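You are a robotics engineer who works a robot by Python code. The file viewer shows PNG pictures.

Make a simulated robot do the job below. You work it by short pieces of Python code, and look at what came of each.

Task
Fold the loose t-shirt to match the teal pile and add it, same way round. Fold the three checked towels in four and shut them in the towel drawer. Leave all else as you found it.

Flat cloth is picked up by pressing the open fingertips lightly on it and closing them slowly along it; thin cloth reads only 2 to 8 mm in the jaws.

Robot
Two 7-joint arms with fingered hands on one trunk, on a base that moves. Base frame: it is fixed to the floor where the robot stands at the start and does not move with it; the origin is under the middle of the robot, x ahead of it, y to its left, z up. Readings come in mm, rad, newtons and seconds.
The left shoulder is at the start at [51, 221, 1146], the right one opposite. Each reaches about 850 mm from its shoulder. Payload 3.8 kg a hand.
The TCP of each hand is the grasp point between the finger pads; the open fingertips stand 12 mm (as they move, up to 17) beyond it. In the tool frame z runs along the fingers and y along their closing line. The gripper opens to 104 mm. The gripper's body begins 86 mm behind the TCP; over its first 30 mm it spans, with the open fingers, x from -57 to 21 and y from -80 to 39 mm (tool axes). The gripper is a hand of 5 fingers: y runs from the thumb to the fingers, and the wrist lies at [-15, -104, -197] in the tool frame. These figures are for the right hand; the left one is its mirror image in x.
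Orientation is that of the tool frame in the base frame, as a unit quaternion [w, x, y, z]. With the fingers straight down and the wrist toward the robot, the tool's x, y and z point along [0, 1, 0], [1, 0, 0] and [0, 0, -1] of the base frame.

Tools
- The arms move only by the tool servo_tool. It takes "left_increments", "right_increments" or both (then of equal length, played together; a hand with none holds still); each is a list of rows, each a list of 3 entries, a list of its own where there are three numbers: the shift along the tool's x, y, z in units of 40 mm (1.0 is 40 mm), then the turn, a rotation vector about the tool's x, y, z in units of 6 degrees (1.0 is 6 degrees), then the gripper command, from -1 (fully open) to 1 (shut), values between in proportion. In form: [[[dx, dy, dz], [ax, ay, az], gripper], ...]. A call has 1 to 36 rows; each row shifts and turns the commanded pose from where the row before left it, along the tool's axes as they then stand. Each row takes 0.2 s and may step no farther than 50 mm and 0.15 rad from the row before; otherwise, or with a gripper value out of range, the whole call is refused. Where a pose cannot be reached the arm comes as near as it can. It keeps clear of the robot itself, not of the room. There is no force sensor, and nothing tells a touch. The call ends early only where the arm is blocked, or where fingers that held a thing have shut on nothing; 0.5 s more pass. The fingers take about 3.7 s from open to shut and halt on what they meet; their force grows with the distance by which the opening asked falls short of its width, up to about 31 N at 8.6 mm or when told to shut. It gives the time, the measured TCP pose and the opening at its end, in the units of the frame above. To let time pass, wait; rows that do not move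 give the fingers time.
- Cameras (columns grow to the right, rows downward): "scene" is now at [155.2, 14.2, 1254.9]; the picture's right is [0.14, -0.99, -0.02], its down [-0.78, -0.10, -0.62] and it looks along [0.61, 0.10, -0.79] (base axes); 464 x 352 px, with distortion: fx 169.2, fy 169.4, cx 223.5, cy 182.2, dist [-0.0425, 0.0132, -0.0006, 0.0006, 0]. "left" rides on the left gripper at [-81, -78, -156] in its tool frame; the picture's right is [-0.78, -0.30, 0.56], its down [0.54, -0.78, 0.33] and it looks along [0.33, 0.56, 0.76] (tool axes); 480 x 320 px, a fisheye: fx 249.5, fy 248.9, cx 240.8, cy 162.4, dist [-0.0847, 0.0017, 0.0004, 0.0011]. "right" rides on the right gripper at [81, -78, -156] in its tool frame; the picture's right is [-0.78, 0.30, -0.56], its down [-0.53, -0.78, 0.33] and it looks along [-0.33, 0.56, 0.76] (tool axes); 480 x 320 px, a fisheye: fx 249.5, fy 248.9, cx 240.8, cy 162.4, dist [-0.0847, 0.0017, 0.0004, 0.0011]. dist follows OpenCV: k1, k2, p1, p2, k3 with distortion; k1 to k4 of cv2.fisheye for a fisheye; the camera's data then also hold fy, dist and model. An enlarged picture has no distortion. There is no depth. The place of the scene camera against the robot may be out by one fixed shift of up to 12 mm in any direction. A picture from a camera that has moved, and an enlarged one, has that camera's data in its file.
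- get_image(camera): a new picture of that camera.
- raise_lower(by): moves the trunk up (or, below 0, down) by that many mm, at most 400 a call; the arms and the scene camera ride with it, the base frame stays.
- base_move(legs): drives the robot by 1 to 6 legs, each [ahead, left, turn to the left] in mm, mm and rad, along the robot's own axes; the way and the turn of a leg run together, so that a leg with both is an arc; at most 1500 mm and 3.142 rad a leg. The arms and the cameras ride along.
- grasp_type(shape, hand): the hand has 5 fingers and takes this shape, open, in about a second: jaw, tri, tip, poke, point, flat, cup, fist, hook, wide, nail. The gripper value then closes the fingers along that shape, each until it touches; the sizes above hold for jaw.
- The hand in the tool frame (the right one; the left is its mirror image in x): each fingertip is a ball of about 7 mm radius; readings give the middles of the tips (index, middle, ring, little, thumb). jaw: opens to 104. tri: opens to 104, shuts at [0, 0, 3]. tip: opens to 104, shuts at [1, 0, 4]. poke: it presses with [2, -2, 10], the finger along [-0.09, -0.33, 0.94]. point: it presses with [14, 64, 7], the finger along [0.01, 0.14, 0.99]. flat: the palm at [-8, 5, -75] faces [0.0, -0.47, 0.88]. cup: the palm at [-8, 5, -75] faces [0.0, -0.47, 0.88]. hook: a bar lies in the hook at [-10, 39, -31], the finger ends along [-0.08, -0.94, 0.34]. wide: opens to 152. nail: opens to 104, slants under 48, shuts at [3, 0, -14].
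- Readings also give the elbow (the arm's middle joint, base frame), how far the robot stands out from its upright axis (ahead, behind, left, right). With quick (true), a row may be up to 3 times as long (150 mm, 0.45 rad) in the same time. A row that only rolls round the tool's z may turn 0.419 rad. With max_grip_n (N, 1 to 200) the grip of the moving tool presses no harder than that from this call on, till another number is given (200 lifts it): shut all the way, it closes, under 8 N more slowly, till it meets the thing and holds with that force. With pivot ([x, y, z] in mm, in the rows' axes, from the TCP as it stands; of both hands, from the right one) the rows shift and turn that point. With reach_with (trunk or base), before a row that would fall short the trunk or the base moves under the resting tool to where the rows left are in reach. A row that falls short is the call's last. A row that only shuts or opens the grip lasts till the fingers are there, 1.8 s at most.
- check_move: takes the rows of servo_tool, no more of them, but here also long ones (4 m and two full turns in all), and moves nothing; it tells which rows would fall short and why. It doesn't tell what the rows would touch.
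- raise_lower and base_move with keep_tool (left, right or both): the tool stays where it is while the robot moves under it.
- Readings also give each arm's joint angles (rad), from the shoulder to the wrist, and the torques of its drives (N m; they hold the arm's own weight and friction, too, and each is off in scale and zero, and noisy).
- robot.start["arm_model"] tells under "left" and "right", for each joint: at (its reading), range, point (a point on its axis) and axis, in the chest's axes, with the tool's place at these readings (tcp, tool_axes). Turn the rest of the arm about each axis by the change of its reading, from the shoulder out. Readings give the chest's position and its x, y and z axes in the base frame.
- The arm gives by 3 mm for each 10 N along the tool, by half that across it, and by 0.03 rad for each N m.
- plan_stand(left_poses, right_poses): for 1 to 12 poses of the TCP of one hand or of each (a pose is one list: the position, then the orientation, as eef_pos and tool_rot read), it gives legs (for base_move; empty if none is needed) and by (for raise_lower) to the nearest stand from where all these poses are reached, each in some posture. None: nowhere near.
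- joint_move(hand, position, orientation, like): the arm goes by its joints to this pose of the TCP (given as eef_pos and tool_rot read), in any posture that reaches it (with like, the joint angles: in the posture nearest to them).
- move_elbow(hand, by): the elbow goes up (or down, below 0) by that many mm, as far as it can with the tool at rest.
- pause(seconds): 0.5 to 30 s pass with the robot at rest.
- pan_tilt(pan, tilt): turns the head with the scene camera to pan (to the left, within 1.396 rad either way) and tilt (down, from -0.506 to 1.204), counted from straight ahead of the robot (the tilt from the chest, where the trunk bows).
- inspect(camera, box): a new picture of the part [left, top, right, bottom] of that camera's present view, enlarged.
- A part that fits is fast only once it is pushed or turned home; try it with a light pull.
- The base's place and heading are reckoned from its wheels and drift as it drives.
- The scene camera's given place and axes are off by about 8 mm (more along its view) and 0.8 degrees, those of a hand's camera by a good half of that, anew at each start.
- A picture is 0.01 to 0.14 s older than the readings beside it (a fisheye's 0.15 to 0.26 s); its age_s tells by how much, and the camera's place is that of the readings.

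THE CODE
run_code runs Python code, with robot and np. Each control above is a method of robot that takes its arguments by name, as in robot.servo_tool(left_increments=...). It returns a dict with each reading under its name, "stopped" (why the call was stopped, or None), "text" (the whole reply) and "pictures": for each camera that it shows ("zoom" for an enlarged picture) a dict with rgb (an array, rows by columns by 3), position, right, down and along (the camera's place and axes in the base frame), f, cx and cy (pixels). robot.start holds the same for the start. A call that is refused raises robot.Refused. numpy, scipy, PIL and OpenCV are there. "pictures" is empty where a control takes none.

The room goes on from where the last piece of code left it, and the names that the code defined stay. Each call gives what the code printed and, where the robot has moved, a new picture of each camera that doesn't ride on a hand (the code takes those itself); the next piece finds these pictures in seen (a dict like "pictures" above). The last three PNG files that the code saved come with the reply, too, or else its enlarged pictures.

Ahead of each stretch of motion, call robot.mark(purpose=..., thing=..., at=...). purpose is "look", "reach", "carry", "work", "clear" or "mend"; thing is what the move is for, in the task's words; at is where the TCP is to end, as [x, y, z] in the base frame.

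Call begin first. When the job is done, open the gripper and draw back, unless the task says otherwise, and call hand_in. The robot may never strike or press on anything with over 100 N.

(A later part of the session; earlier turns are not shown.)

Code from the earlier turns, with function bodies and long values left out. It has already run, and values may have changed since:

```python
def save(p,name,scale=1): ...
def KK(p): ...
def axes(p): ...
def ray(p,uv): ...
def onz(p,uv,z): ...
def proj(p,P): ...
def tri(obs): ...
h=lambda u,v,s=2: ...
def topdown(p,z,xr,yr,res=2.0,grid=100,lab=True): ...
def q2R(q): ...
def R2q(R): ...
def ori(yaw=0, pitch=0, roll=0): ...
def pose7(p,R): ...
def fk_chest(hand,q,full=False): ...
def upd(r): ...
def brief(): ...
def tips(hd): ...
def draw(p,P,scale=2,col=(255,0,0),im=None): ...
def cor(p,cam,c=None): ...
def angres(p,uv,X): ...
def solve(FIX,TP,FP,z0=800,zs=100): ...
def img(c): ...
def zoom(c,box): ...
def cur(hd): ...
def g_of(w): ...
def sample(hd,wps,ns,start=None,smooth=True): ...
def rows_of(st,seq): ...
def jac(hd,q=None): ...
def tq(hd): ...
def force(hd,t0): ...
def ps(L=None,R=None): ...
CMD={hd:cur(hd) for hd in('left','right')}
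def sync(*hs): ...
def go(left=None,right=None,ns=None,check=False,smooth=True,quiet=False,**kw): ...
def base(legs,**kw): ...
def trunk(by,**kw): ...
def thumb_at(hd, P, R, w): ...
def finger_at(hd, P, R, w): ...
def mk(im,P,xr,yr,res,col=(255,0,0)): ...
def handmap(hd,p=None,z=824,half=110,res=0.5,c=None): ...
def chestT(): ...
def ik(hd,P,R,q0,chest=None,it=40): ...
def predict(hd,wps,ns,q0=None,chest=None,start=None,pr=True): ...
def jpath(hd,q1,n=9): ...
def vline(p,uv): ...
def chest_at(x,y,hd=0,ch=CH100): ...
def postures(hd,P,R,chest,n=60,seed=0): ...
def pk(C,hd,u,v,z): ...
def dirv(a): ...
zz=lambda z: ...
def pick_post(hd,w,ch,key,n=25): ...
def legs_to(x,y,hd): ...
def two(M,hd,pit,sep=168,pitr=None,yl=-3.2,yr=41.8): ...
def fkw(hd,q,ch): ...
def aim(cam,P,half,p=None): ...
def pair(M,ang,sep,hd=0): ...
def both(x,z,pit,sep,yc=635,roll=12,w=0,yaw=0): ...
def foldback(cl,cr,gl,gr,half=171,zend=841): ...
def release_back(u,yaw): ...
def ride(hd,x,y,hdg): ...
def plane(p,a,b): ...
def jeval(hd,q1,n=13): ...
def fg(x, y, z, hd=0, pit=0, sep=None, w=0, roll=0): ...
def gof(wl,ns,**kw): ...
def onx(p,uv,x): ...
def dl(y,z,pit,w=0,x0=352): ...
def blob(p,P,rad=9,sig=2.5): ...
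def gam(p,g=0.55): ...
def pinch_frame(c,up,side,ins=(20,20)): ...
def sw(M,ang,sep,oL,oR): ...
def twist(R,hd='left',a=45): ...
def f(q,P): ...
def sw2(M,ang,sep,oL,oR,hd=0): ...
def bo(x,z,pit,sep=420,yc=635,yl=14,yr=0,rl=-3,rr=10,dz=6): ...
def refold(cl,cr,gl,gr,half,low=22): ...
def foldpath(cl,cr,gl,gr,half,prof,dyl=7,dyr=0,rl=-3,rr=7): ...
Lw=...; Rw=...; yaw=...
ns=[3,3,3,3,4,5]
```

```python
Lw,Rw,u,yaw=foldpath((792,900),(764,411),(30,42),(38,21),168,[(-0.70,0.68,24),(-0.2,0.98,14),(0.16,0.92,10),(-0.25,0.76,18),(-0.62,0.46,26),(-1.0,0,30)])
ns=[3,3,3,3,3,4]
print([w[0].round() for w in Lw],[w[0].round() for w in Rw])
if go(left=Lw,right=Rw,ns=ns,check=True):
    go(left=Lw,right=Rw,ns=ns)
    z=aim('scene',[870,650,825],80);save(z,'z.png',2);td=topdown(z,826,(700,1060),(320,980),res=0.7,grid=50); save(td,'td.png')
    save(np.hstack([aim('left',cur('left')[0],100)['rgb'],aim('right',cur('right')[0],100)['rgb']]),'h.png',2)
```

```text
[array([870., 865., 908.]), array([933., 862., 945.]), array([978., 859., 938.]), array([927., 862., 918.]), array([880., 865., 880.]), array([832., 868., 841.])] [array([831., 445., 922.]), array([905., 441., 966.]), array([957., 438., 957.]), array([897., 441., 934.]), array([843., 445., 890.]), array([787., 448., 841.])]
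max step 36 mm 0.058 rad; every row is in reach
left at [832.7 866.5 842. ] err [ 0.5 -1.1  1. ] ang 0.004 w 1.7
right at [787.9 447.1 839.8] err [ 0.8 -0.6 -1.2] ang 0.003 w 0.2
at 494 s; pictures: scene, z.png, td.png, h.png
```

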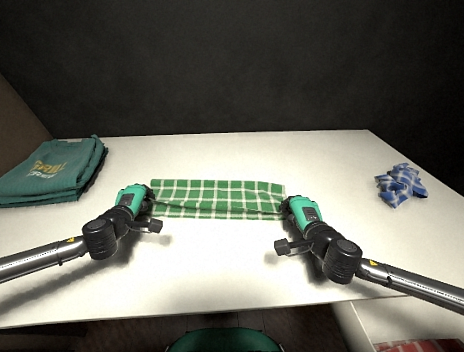

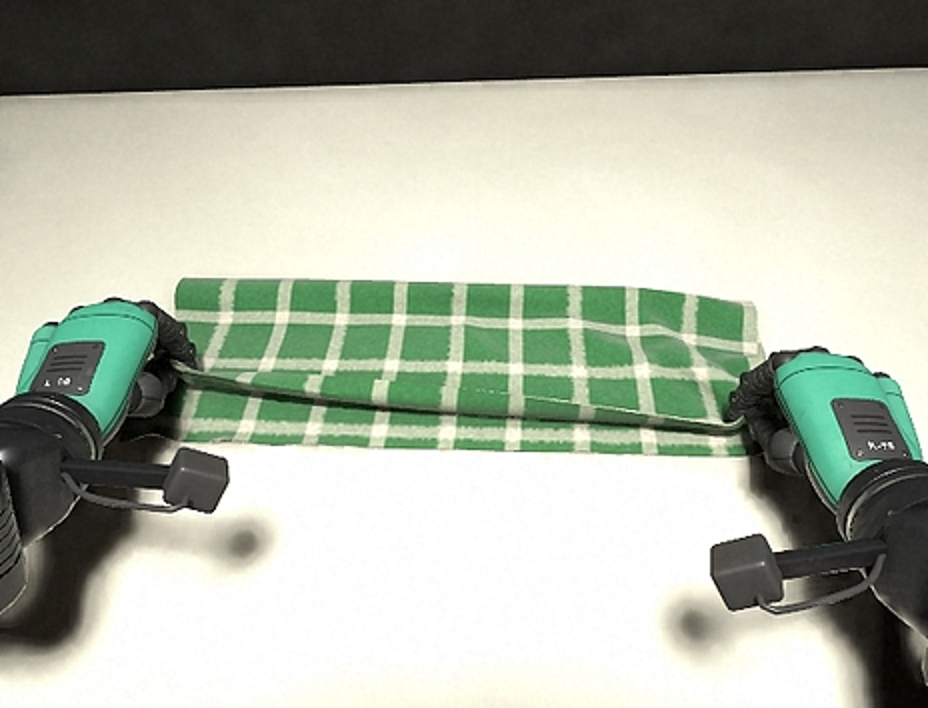

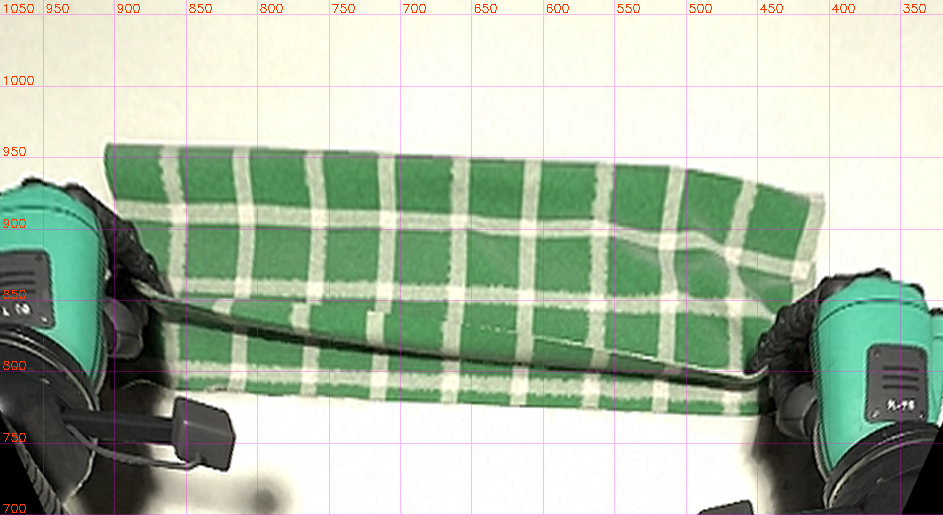

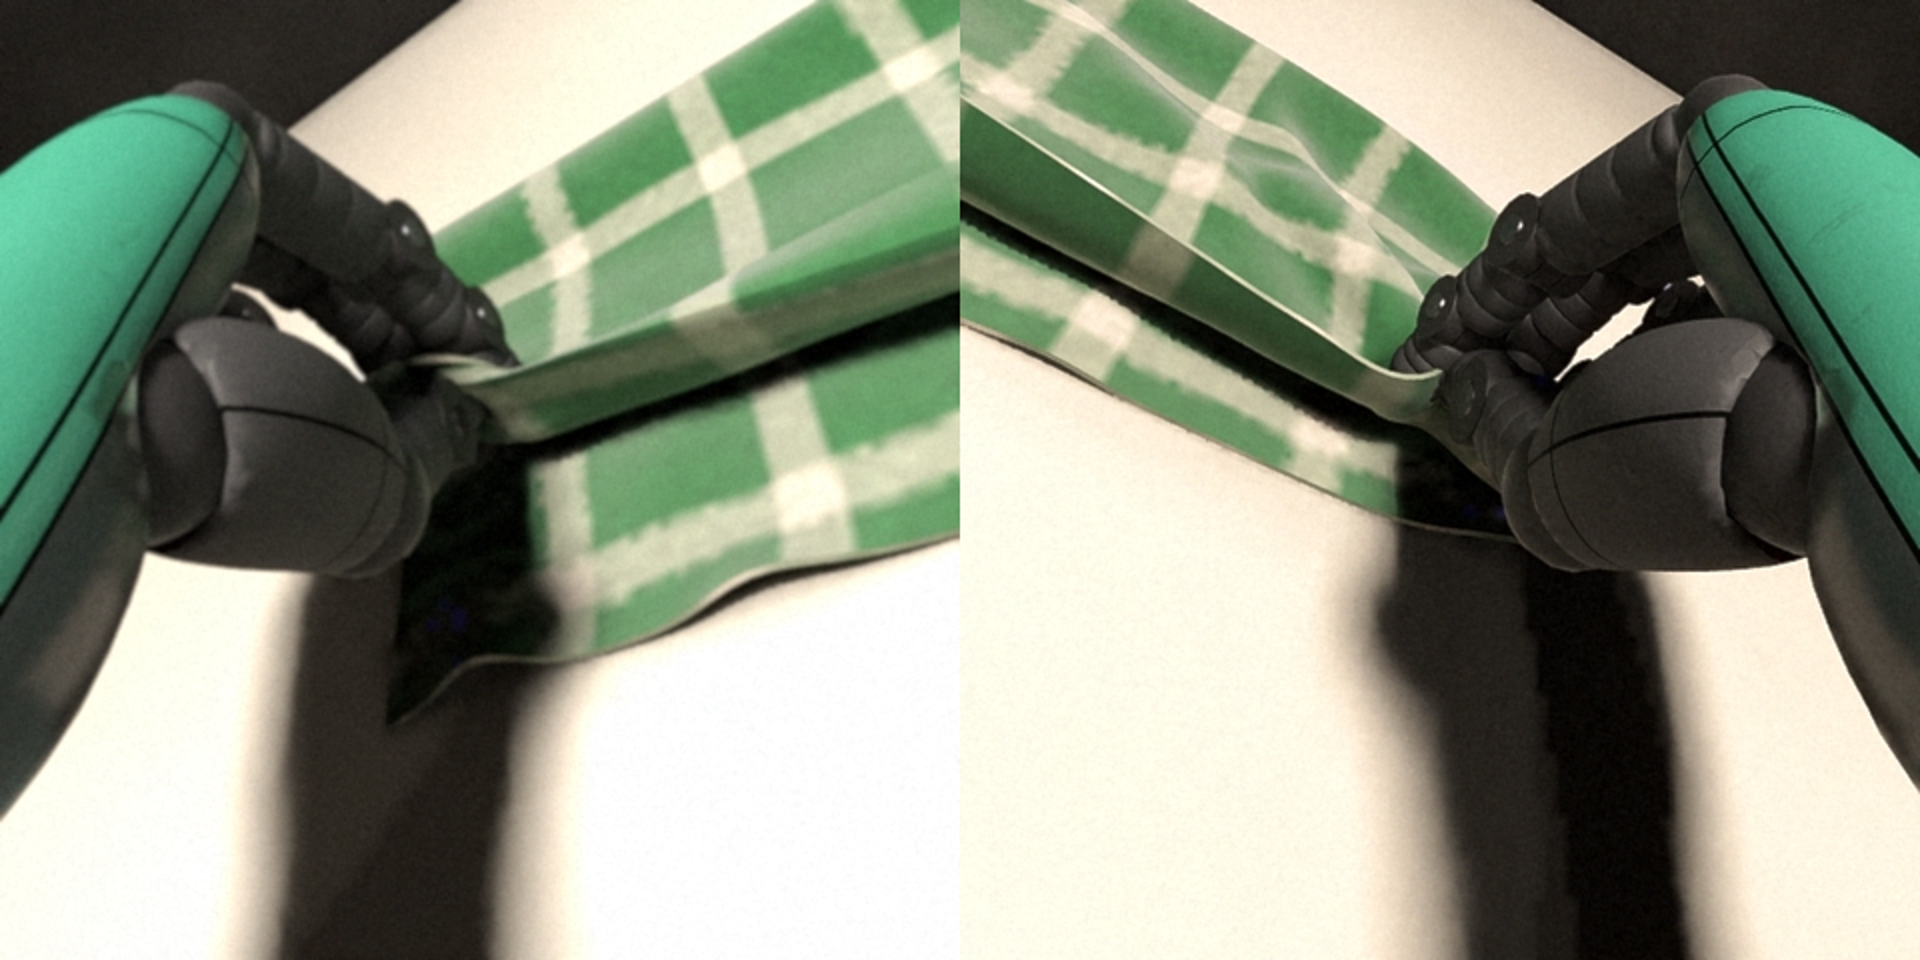

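```python
def release2(u,yaw):
    W={}
    for hd,dy,ro in(('left',7,-3),('right',0,5)):
        p=CMD[hd][0].copy();p[2]=0
        W[hd]=[(p-u*9+zz(845),ori(yaw+dy,24,ro),24),(p-u*72+zz(845),ori(yaw,12,0),28),(p-u*82+zz(895),ori(yaw,5,0),36)]
    return W['left'],W['right'],[5,6,3]
Lw,Rw,ns=release2(u,yaw)
predict('left',Lw,ns);predict('right',Rw,ns)
if go(left=Lw,right=Rw,ns=ns,check=True):
    robot.mark(purpose='clear',thing='green checked towel',at=Rw[-1][0].round().tolist())
    go(left=Lw,right=Rw,ns=ns)
    z=aim('scene',[870,650,825],80);save(z,'z.png',2);td=topdown(z,825,(700,1060),(320,980),res=0.7,grid=50); save(td,'td.png')
    save(np.hstack([img('left')['rgb'],img('right')['rgb']]),'h.png',2)
```

```text
left [823. 868. 845.] e 0 0.00 elb [ 453. 1132. 1075.] wr [647. 882. 982.] [ 0.87  1.29 -1.27  2.26 -0.05 -0.97  1.58]
left [760. 872. 845.] e 0 0.00 elb [ 426. 1145. 1110.] wr [ 618.  895. 1016.] [ 0.92  1.45 -1.27  2.41  0.28 -0.94  1.34]
left [750. 872. 895.] e 0 0.00 elb [ 424. 1147. 1127.] wr [ 630.  894. 1082.] [ 1.06  1.49 -1.17  2.46  0.69 -1.06  1.13]
right [778. 448. 845.] e 0 0.00 elb [ 433.  150. 1040.] wr [602. 426. 981.] [ 0.5   1.23 -0.97  2.4  -0.15 -1.07  1.53]
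right [715. 452. 845.] e 11 0.01 elb [ 447.  149. 1051.] wr [ 582.  447. 1011.] [ 0.67  1.24 -1.11  2.51  0.12 -1.31  1.42]
right [705. 452. 895.] e 24 0.04 elb [ 484.  147. 1104.] wr [ 614.  449. 1081.] [ 1.28  1.26 -1.42  2.51  0.6  -1.38  1.39]
max step 23 mm 0.041 rad; right hand would fall short: row 10, 11, 12, 13, 14 (row 10: joint 4 at its end (1 is at the shoulder); short by 10.0 mm and 0.035 rad; the last pose is in reach with the trunk moved by 50.0 mm; with reach_with the robot looks for a place from which the rows are in reach)
at 494 s; pictures: scene
```

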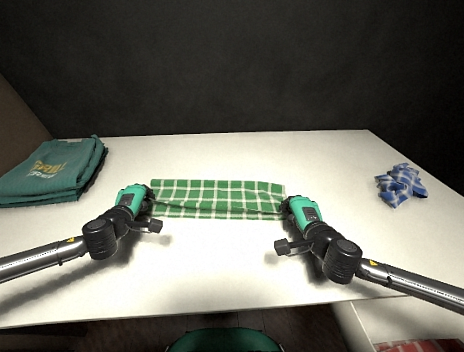

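```python
p=CMD['right'][0].copy();p[2]=0
Rw=[(p-u*9+zz(845),ori(yaw,24,5),24),(p-u*50+zz(845),ori(yaw+4,8,3),28),(p-u*50+zz(890),ori(yaw+18,0,3),36)]
Lw[-1]=(Lw[-1][0]+[6,0,0],ori(yaw-15,2,0),36)
predict('right',Rw,ns)
if go(left=Lw,right=Rw,ns=ns,check=True):
    robot.mark(purpose='clear',thing='green checked towel',at=Rw[-1][0].round().tolist())
    go(left=Lw,right=Rw,ns=ns)
    z=aim('scene',[870,650,825],80);save(z,'z.png',2);td=topdown(z,825,(700,1060),(320,980),res=0.7,grid=50); save(td,'td.png')
    save(np.hstack([img('left')['rgb'],img('right')['rgb']]),'h.png',2)
```

```text
right [778. 448. 845.] e 0 0.00 elb [ 433.  150. 1040.] wr [602. 426. 981.] [ 0.5   1.23 -0.97  2.4  -0.15 -1.07  1.53]
right [737. 451. 845.] e 0 0.00 elb [ 438.  143. 1061.] wr [ 607.  424. 1025.] [ 0.61  1.28 -0.94  2.47  0.32 -1.15  1.3 ]
right [737. 451. 890.] e 0 0.00 elb [ 444.  137. 1090.] wr [ 643.  400. 1086.] [ 0.79  1.34 -0.86  2.42  0.86 -1.1   0.88]
max step 23 mm 0.105 rad; every row is in reach
left at [757.5 871.1 896.6] err [ 1.1 -1.2  1.6] ang 0.006 w 35.5
right at [738.8 449.9 888.8] err [ 1.6 -0.7 -1.2] ang 0.008 w 36.2
at 497 s; pictures: scene, z.png, td.png, h.png
```

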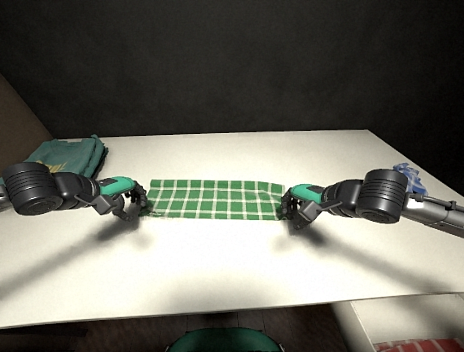

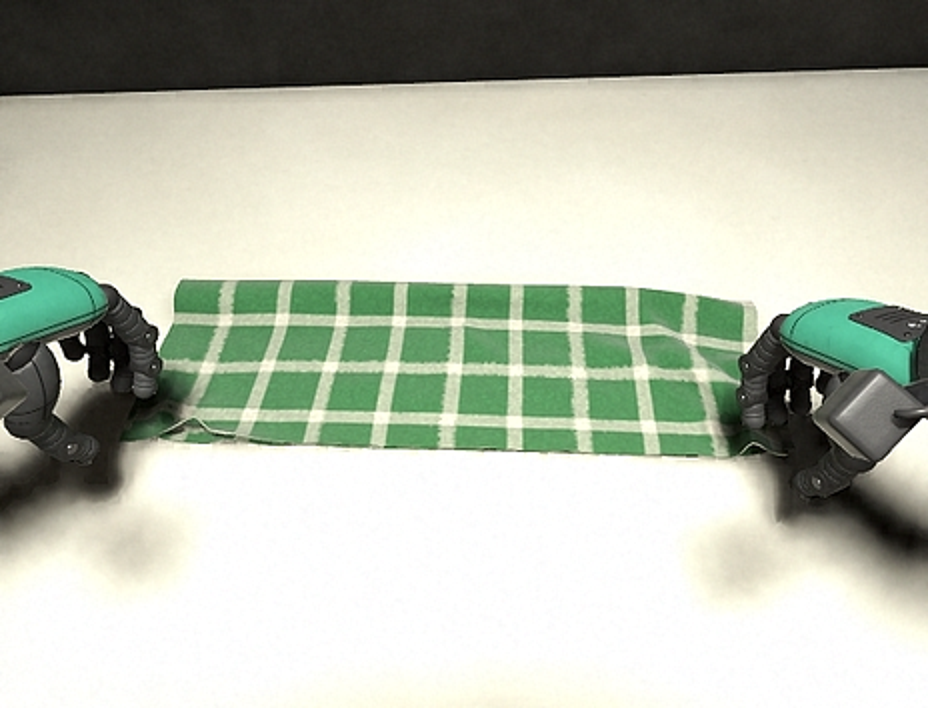

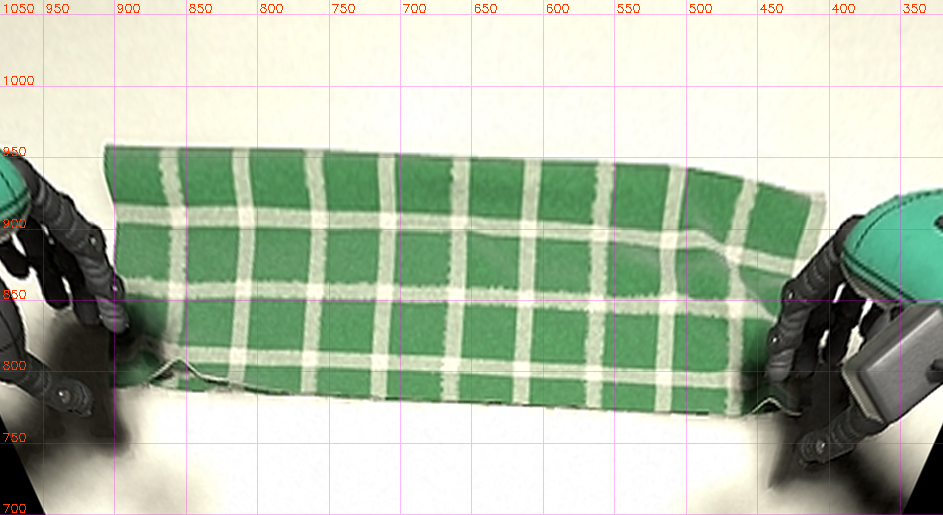

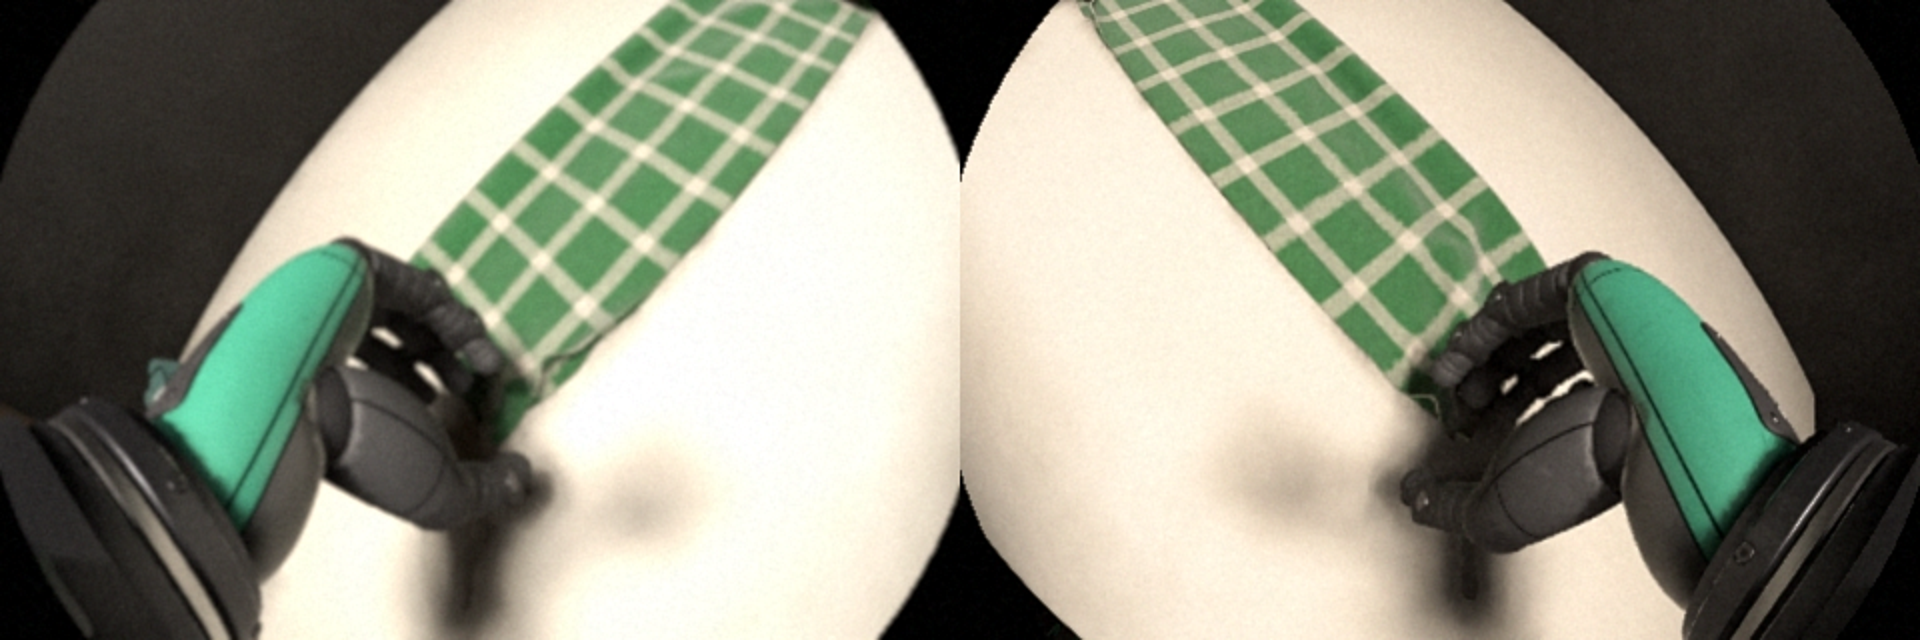

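```python
Rr=ori(88,0,0);Rl=ori(-92,0,0)
PL=np.array([801,669,831.]);PR=np.array([927,665,831.])
WR=[([850,545,900],ori(52,0,0),52),(PR+zz(36),Rr,62)];WL=[([785,770,898],ori(-55,0,0),52),(PL+zz(36),Rl,62)]
predict('right',WR,[6,6]);predict('left',WL,[6,6])
if go(left=WL,right=WR,ns=[6,6],check=True):
    robot.mark(purpose='reach',thing='green checked towel (middle line)',at=PL.tolist())
    go(left=WL,right=WR,ns=[6,6])
    save(np.hstack([handmap('left'),handmap('right')]),'h.png');save(aim('scene',[860,665,850],45),'z.png',2);brief()
```

```text
right [850. 545. 900.] e 0 0.00 elb [ 566.  229. 1029.] wr [ 797.  453. 1097.] [ 1.08  0.77 -0.94  1.82  1.21 -1.17 -0.05]
right [927. 665. 867.] e 0 0.00 elb [ 651.  399. 1052.] wr [ 938.  560. 1064.] [ 1.32  0.14 -1.02  0.87  1.5  -1.29 -1.  ]
left [785. 770. 898.] e 0 0.00 elb [ 515. 1107. 1080.] wr [ 737.  864. 1095.] [ 1.17  1.1  -1.14  2.08  1.37 -0.99 -0.05]
left [801. 669. 867.] e 0 0.00 elb [ 599. 1017. 1045.] wr [ 820.  773. 1064.] [ 1.23  0.66 -1.2   1.67  1.63 -1.17 -0.75]
max step 26 mm 0.109 rad; every row is in reach
left at [801.6 667.  868.8] err [ 0.6 -2.   1.8] ang 0.002 w 61.0
right at [927.6 664.4 864.8] err [ 0.6 -0.6 -2.2] ang 0.006 w 61.0
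left [801.6 667.  868.8] ypr [-91.9  -0.    0.1] w 61.0 elb [602.1, 1017.9, 1052.8] q [1.274, 0.67, -1.25, 1.67, 1.663, -1.141, -0.752]
right [927.6 664.4 864.8] ypr [88.1 -0.3 -0. ] w 61.0 elb [651.0, 401.0, 1051.1] q [1.319, 0.138, -1.014, 0.857, 1.487, -1.295, -1.007]
t 499.7 base [325.0, 638.4, -0.0] chest [335.3, 637.3, 1153.8] [0.9903, -0.0008, -0.1391] trunk [-227.0, 230.0] out [660.0, 350.0, 460.0, 360.0]
at 500 s; pictures: scene, h.png, z.png
```

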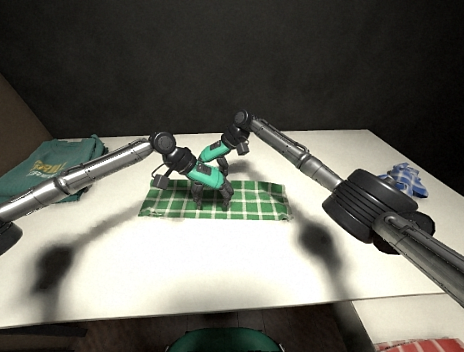

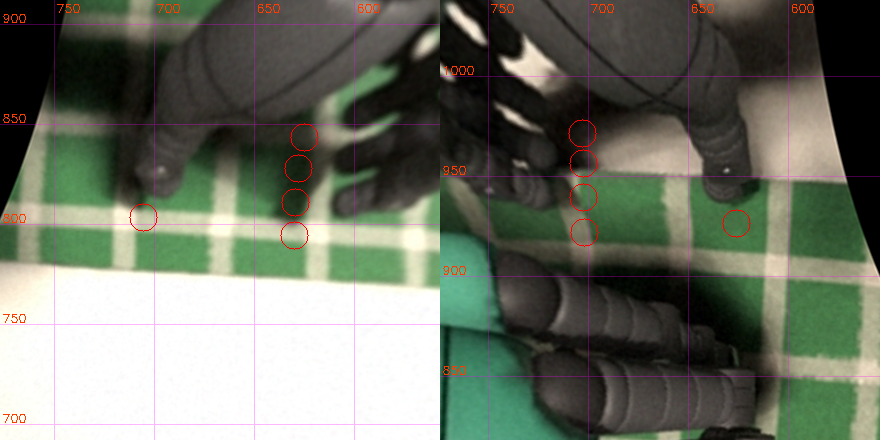

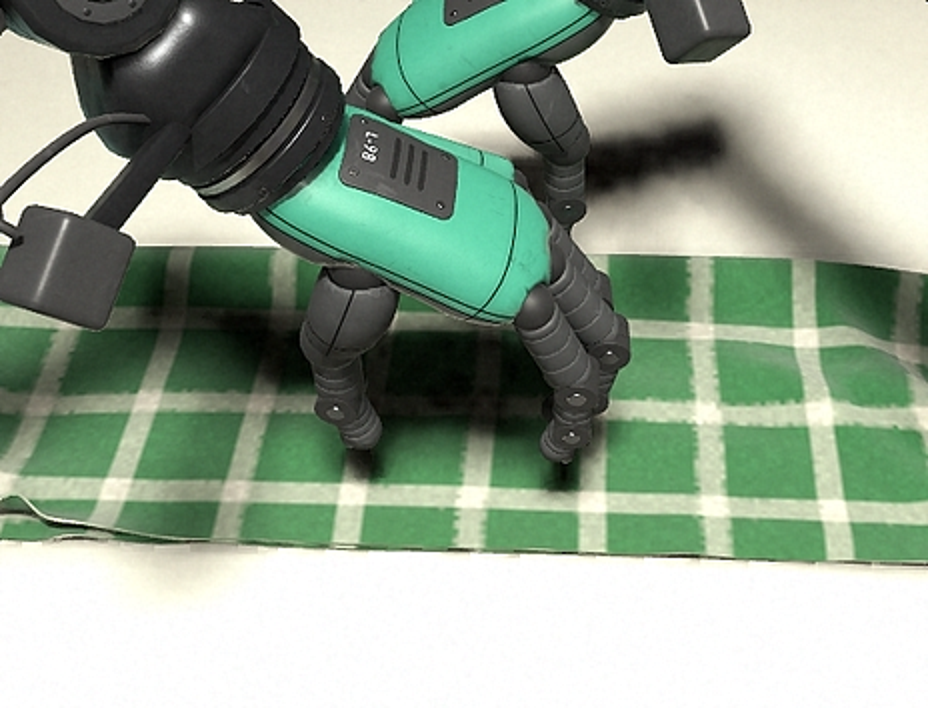

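```python
PL=np.array([801,672,830.]);PR=np.array([925,662,832.])
go(left=[(PL,Rl,61),(PL,Rl,12),(PL+[0,0,1],Rl,0),(PL+[0,0,1],Rl,0)],right=[(PR,Rr,61),(PR,Rr,12),(PR+[0,0,1],Rr,0),(PR+[0,0,1],Rr,0)],ns=[3,9,2,2])
save(np.hstack([aim('left',PL,70)['rgb'],aim('right',PR,70)['rgb']]),'h.png',1)
save(aim('scene',[850,665,840],50),'z.png',2)
```

```text
left at [804.1 670.8 834.1] err [ 3.1 -1.2  3.1] ang 0.009 w 7.9
right at [923.9 662.3 832.7] err [-1.1  0.3 -0.3] ang 0.006 w 3.8
at 505 s; pictures: scene, h.png, z.png
```

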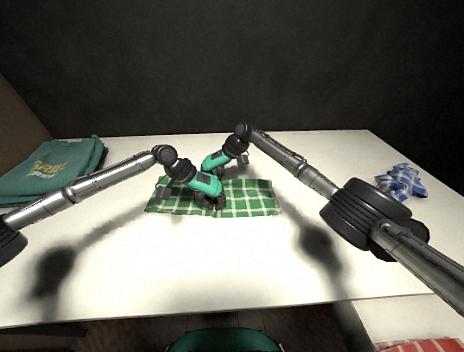

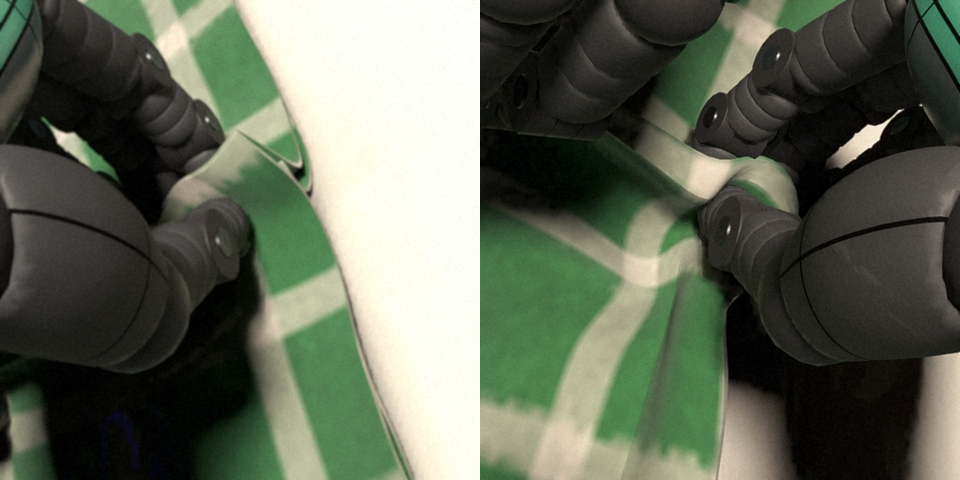

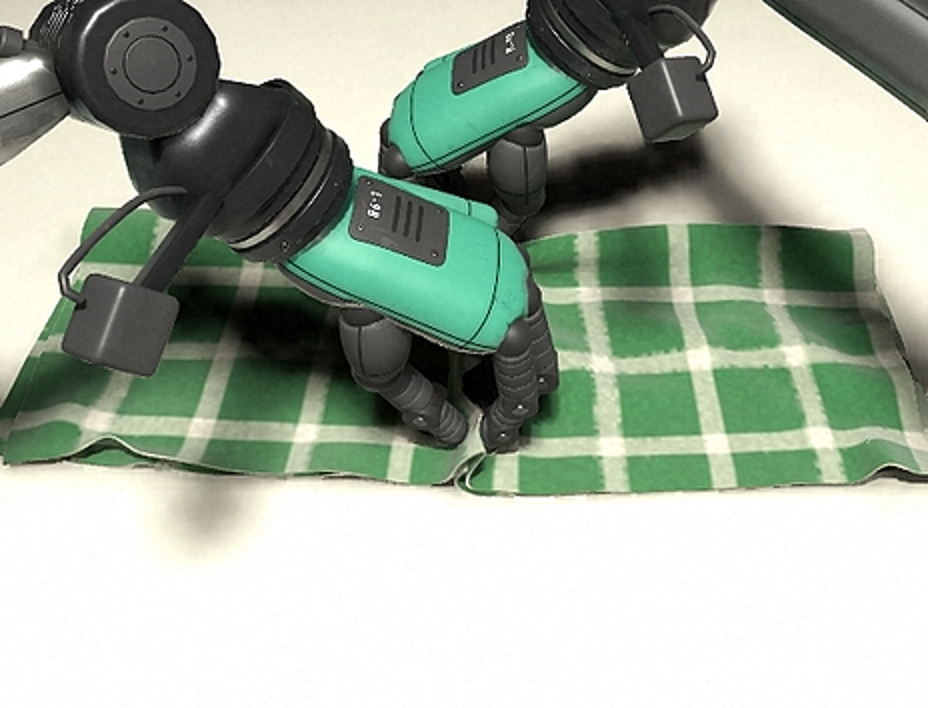

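```python
SEP=float(np.linalg.norm((PR-PL)[:2]));hd0=np.degrees(np.arctan2(*(PR-PL)[1::-1]));print(SEP,hd0)
robot.mark(purpose='work',thing='green checked towel (second fold)',at=[731,640,1090])
wl=[((PL+zz(25),Rl,0),(PR+zz(24),Rr,0)),((PL+zz(110),Rl,0),(PR+zz(108),Rr,0)),fg(800,670,1040,-3.5),fg(775,658,1082,-2),fg(731,640,1090,0)];ns=[3,4,4,3,4]
if gof(wl,ns,check=True):
    gof(wl,ns)
    save(aim('scene',[780,640,980],75),'z.png',2)
    save(np.hstack([img('left')['rgb'],img('right')['rgb']]),'h.png',2);brief()
```

```text
124.4025723206719 -4.6106493186606095
max step 27 mm 0.009 rad; every row is in reach
left at [ 735.5  639.6 1091.2] err [ 4.5 -0.4  1.2] ang 0.009 w 4.3
right at [ 854.3  640.5 1088.2] err [-1.1  0.5 -1.8] ang 0.007 w 1.9
left [ 735.5  639.6 1091.2] ypr [-89.5  -0.2   0.1] w 4.3 elb [625.0, 1012.0, 1144.0] q [1.641, 0.641, -1.075, 1.871, 1.852, -1.407, -0.298]
right [ 854.3  640.5 1088.2] ypr [90.3 -0.1  0.1] w 1.9 elb [658.0, 346.0, 1121.1] q [1.55, 0.319, -0.88, 1.311, 1.63, -1.621, -0.613]
t 509.5 base [325.0, 638.4, 0.001] chest [335.5, 637.3, 1153.1] [0.9902, -0.0008, -0.14] trunk [-227.0, 230.0] out [600.0, 350.0, 450.0, 370.0]
at 510 s; pictures: scene, z.png, h.png
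```

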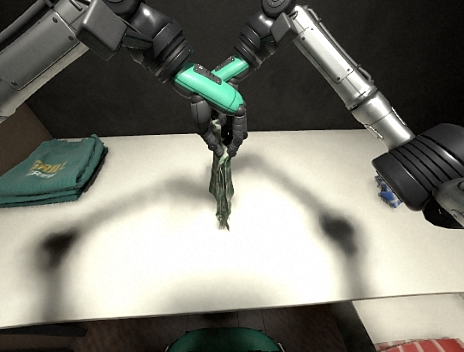

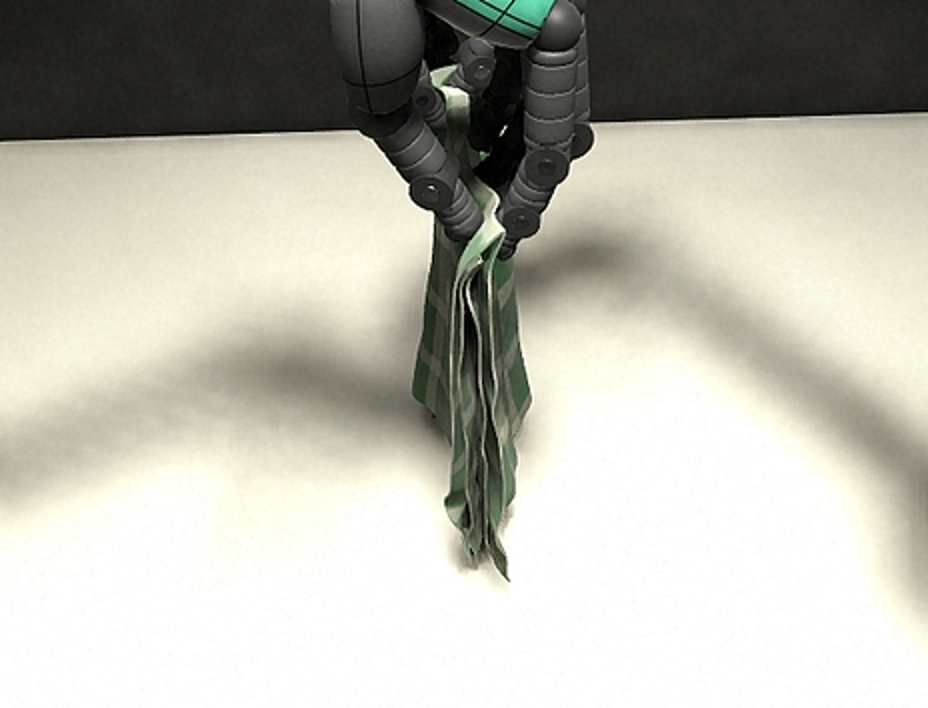

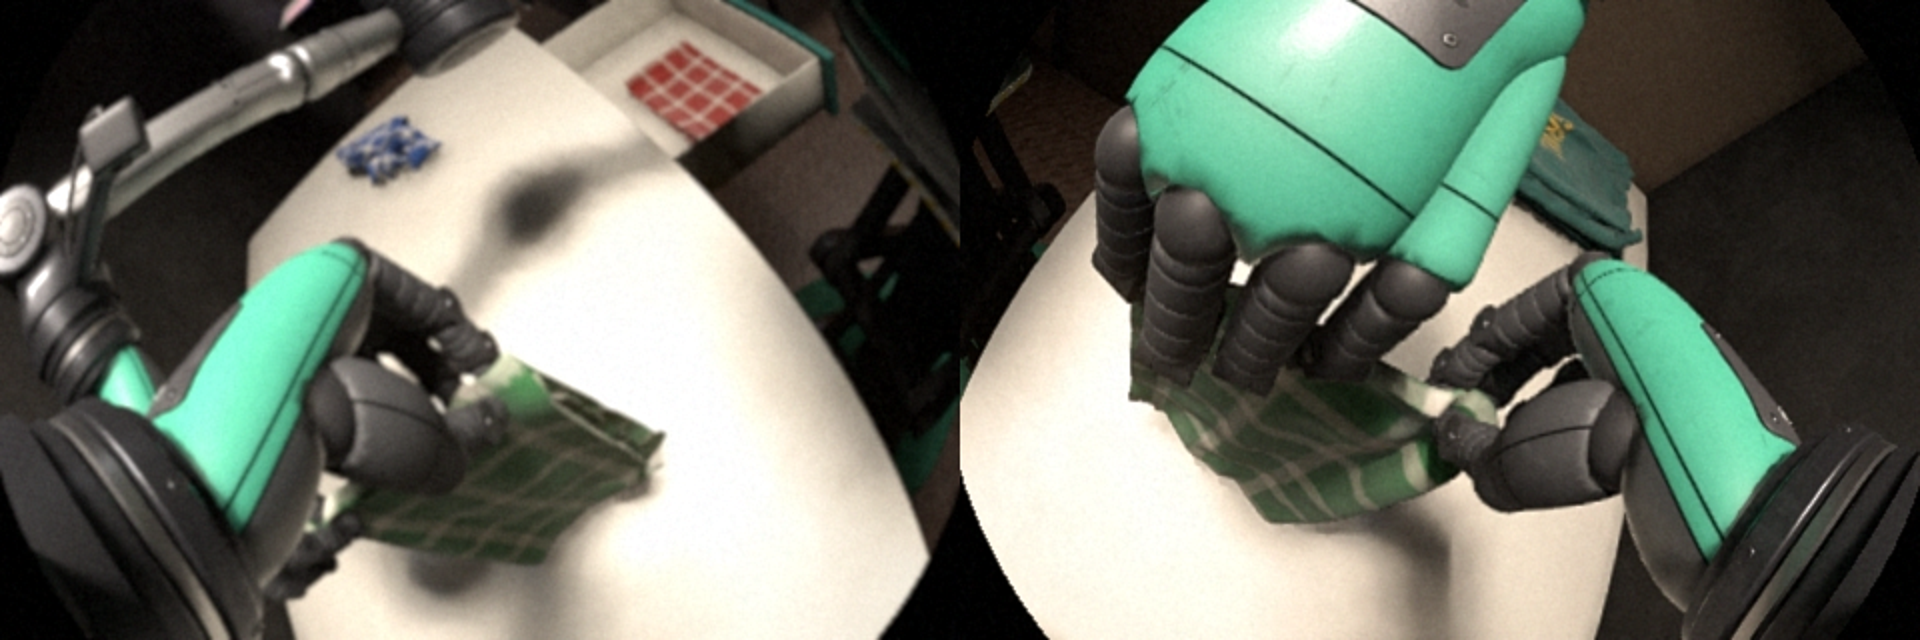

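```python
SEP=117.
robot.mark(purpose='carry',thing='green checked towel',at=[354,44,695])
gof([fg(735,640,1092,0)],[2])
upd(robot.pan_tilt(pan=0.0,tilt=0.8))
r=base([[-318,-60,0],[-62,-420,0]]);print(r['stopped']);brief()
zD=zoom('scene',[150,140,340,284]);save(zD,'z.png',2)
pl_=img('left');pr=img('right');save(np.hstack([pl_['rgb'],pr['rgb']]),'h.png',2)
```

```text
left at [ 737.6  640.1 1093.1] err [2.6 0.1 1.1] ang 0.007 w 3.6
right at [ 853.1  640.1 1089.4] err [ 1.1  0.1 -2.6] ang 0.005 w 1.9
None
left [ 362.3  161.3 1093.1] ypr [-90.1  -0.3  -0.2] w 3.6 elb [252.1, 535.1, 1145.1] q [1.644, 0.634, -1.073, 1.855, 1.857, -1.415, -0.307]
right [ 477.3  161.1 1089.4] ypr [90.   0.1  0.1] w 1.9 elb [282.0, -131.0, 1120.0] q [1.548, 0.325, -0.878, 1.321, 1.632, -1.623, -0.604]
t 516.9 base [-47.9, 162.3, -0.005] chest [-39.8, 160.3, 1153.0] [0.9901, -0.0044, -0.1402] trunk [-226.0, 231.0] out [590.0, 380.0, 450.0, 370.0]
at 518 s; pictures: scene, z.png, h.png
```

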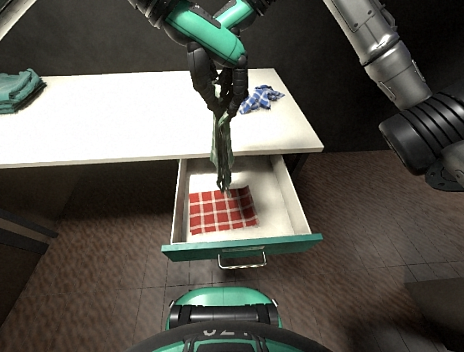

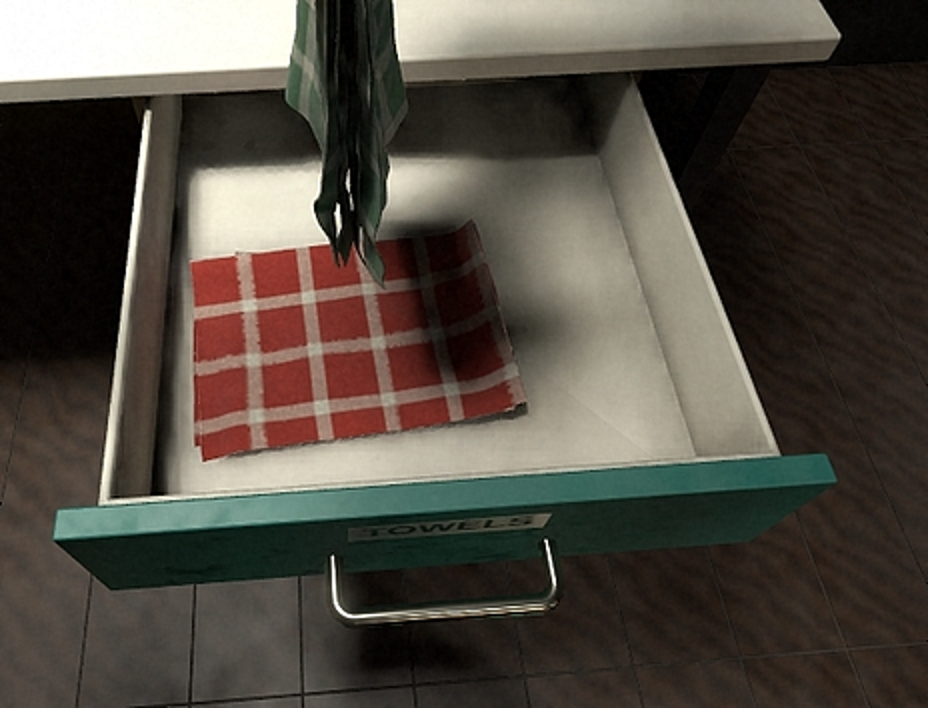

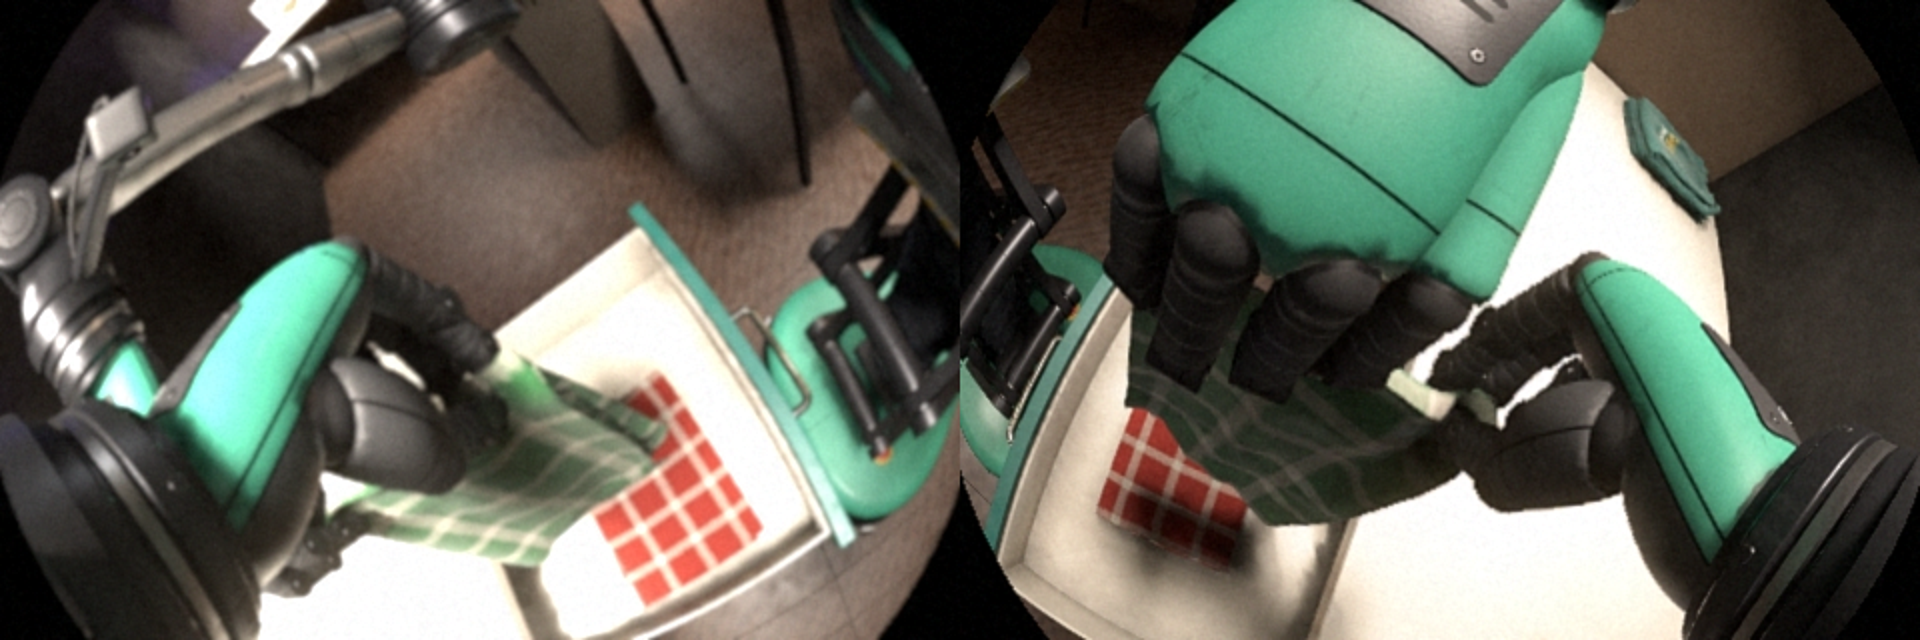

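```python
print('red corners',[onz(zD,h(u,v),666)[0].round() for u,v in [(191,261),(203,461),(526,402),(473,224)]])
print('wall tops inner',[onz(zD,h(u,v),768)[0].round() for u,v in [(151,112),(107,495),(640,90),(773,452)]],'table edge',[onz(zD,h(u,v),821)[0].round() for u,v in [(5,82),(838,36)]])
print('low corner',tri([(zD,h(383,286)),(pl_,h(668,440))]))
HD=4.5
def dl(y,z,pit,w=0,x0=354): return fg(x0-(y-100)*np.tan(np.radians(HD)),y,z,HD,pit,w=w)
wl=[dl(265,992,0),dl(286,924,0),dl(250,894,4),dl(192,844,8),dl(124,775,11),dl(68,719,12)]
ns=[5,4,3,3,4,4]
predict('right',[w[1] for w in wl],ns)
if gof(wl,ns,check=True):
    gof(wl[:4],ns[:4])
    save(aim('scene',[420,220,740],60),'z.png',2)
    save(np.hstack([img('left')['rgb'],img('right')['rgb']]),'h.png',2)
```

```text
red corners [array([484., 297., 666.]), array([307., 270., 666.]), array([349.,  24., 666.]), array([519.,  47., 666.])]
wall tops inner [array([565., 322., 768.]), array([253., 308., 768.]), array([585., -90., 768.]), array([ 271., -102.,  768.])] table edge [array([548., 420., 821.]), array([ 591., -237.,  821.])]
low corner (array([341.692, 147.879, 851.558]), [7.5, 7.5])
right [458. 274. 992.] e 0 0.00 elb [ 284.  -70. 1081.] wr [ 481.  171. 1189.] [ 1.43  0.11 -1.03  1.26  1.51 -1.43 -0.63]
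right [456. 295. 924.] e 0 0.00 elb [ 276.  -58. 1053.] wr [ 479.  192. 1121.] [ 1.34  0.08 -1.09  1.21  1.45 -1.32 -0.68]
right [459. 259. 894.] e 0 0.00 elb [ 263.  -96. 1026.] wr [ 483.  143. 1083.] [ 1.23  0.2  -1.06  1.3   1.48 -1.27 -0.77]
right [463. 201. 844.] e 0 0.00 elb [ 238. -140.  996.] wr [ 488.   72. 1025.] [ 1.09  0.35 -1.01  1.35  1.55 -1.21 -0.95]
right [469. 133. 775.] e 0 0.00 elb [ 209. -168.  973.] wr [495.  -5. 949.] [ 0.96  0.45 -0.95  1.25  1.65 -1.19 -1.23]
right [473.  77. 719.] e 0 0.00 elb [ 197. -174.  963.] wr [499. -64. 890.] [ 0.9   0.47 -0.91  1.08  1.72 -1.21 -1.47]
max step 38 mm 0.023 rad; every row is in reach
left at [347.5 194.8 844.2] err [0.7 2.8 0.2] ang 0.004 w 2.9
right at [462.7 202.4 843.6] err [-0.7  1.2 -0.4] ang 0.007 w 1.9
at 524 s; pictures: scene, z.png, h.png
```

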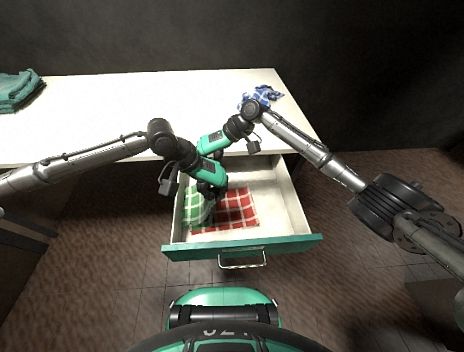

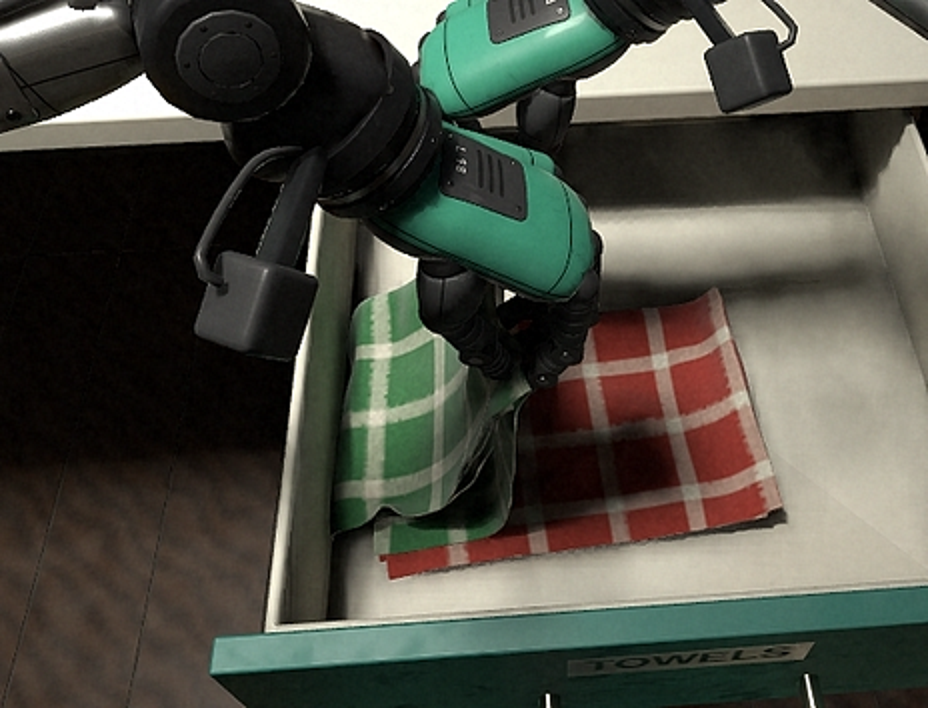

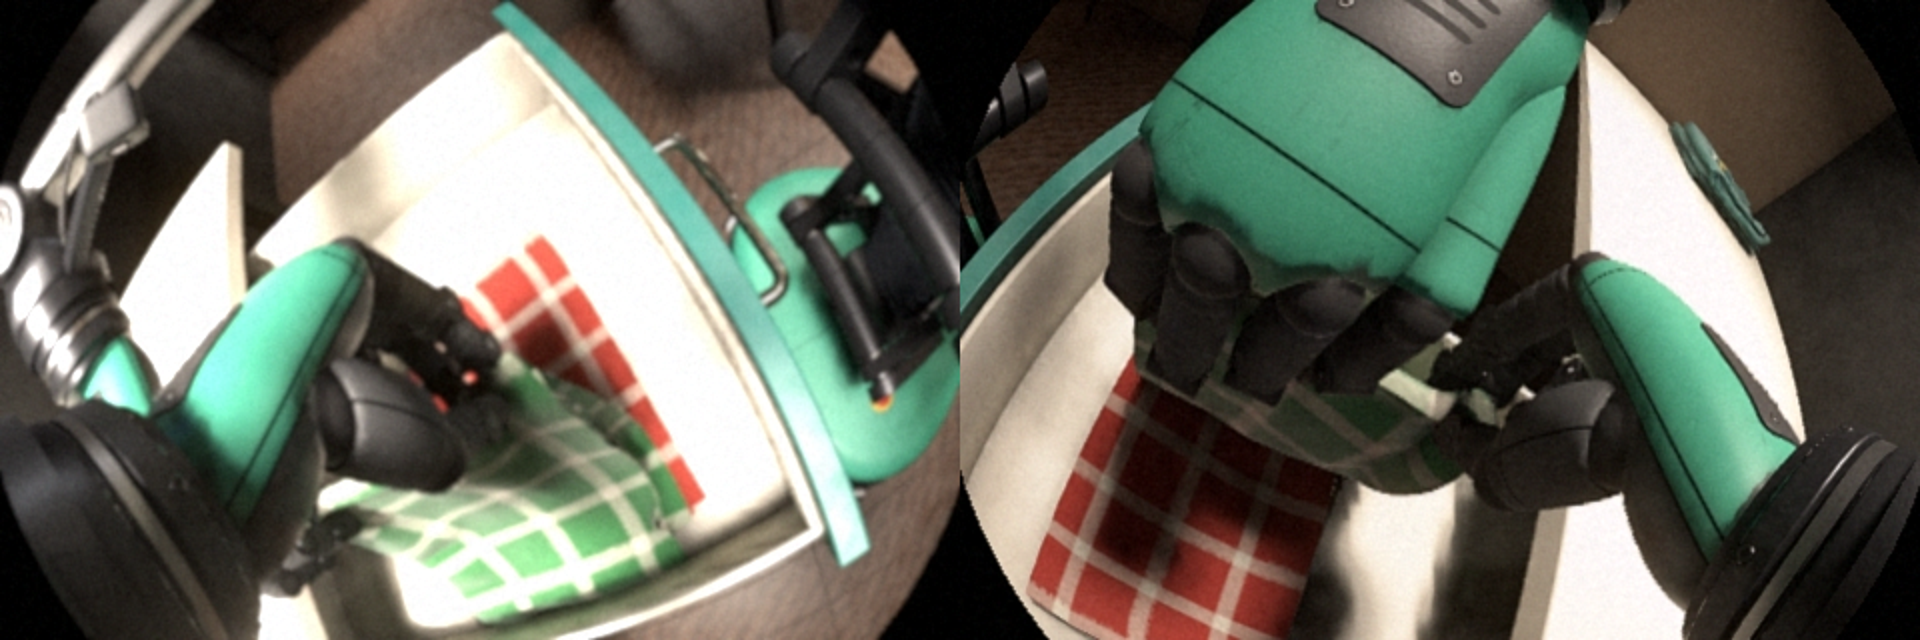

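```python
gof([dl(122,778,11),dl(66,724,12),dl(46,704,12)],[4,4,3])
z=aim('scene',[420,150,690],55);save(z,'z.png',2)
pl_=img('left');pr=img('right');save(np.hstack([pl_['rgb'],pr['rgb']]),'h.png',2);brief()
```

```text
left at [359.3  48.7 704.2] err [1.1 2.7 0.2] ang 0.002 w 2.9
right at [473.5  55.5 703.7] err [-1.4  0.3 -0.3] ang 0.004 w 1.9
left [359.3  48.7 704.2] ypr [-85.4 -11.9   0. ] w 2.9 elb [243.9, 407.9, 986.0] q [1.115, 0.185, -1.52, 1.398, 1.122, -0.993, -0.288]
right [473.5  55.5 703.7] ypr [94.5 11.8 -0.1] w 1.9 elb [193.1, -172.1, 961.1] q [0.876, 0.476, -0.873, 1.016, 1.721, -1.236, -1.552]
t 526.5 base [-49.8, 163.9, -0.002] chest [-40.0, 163.5, 1153.5] [0.9902, -0.0047, -0.1395] trunk [-226.0, 231.0] out [590.0, 380.0, 350.0, 410.0]
at 527 s; pictures: scene, z.png, h.png
```

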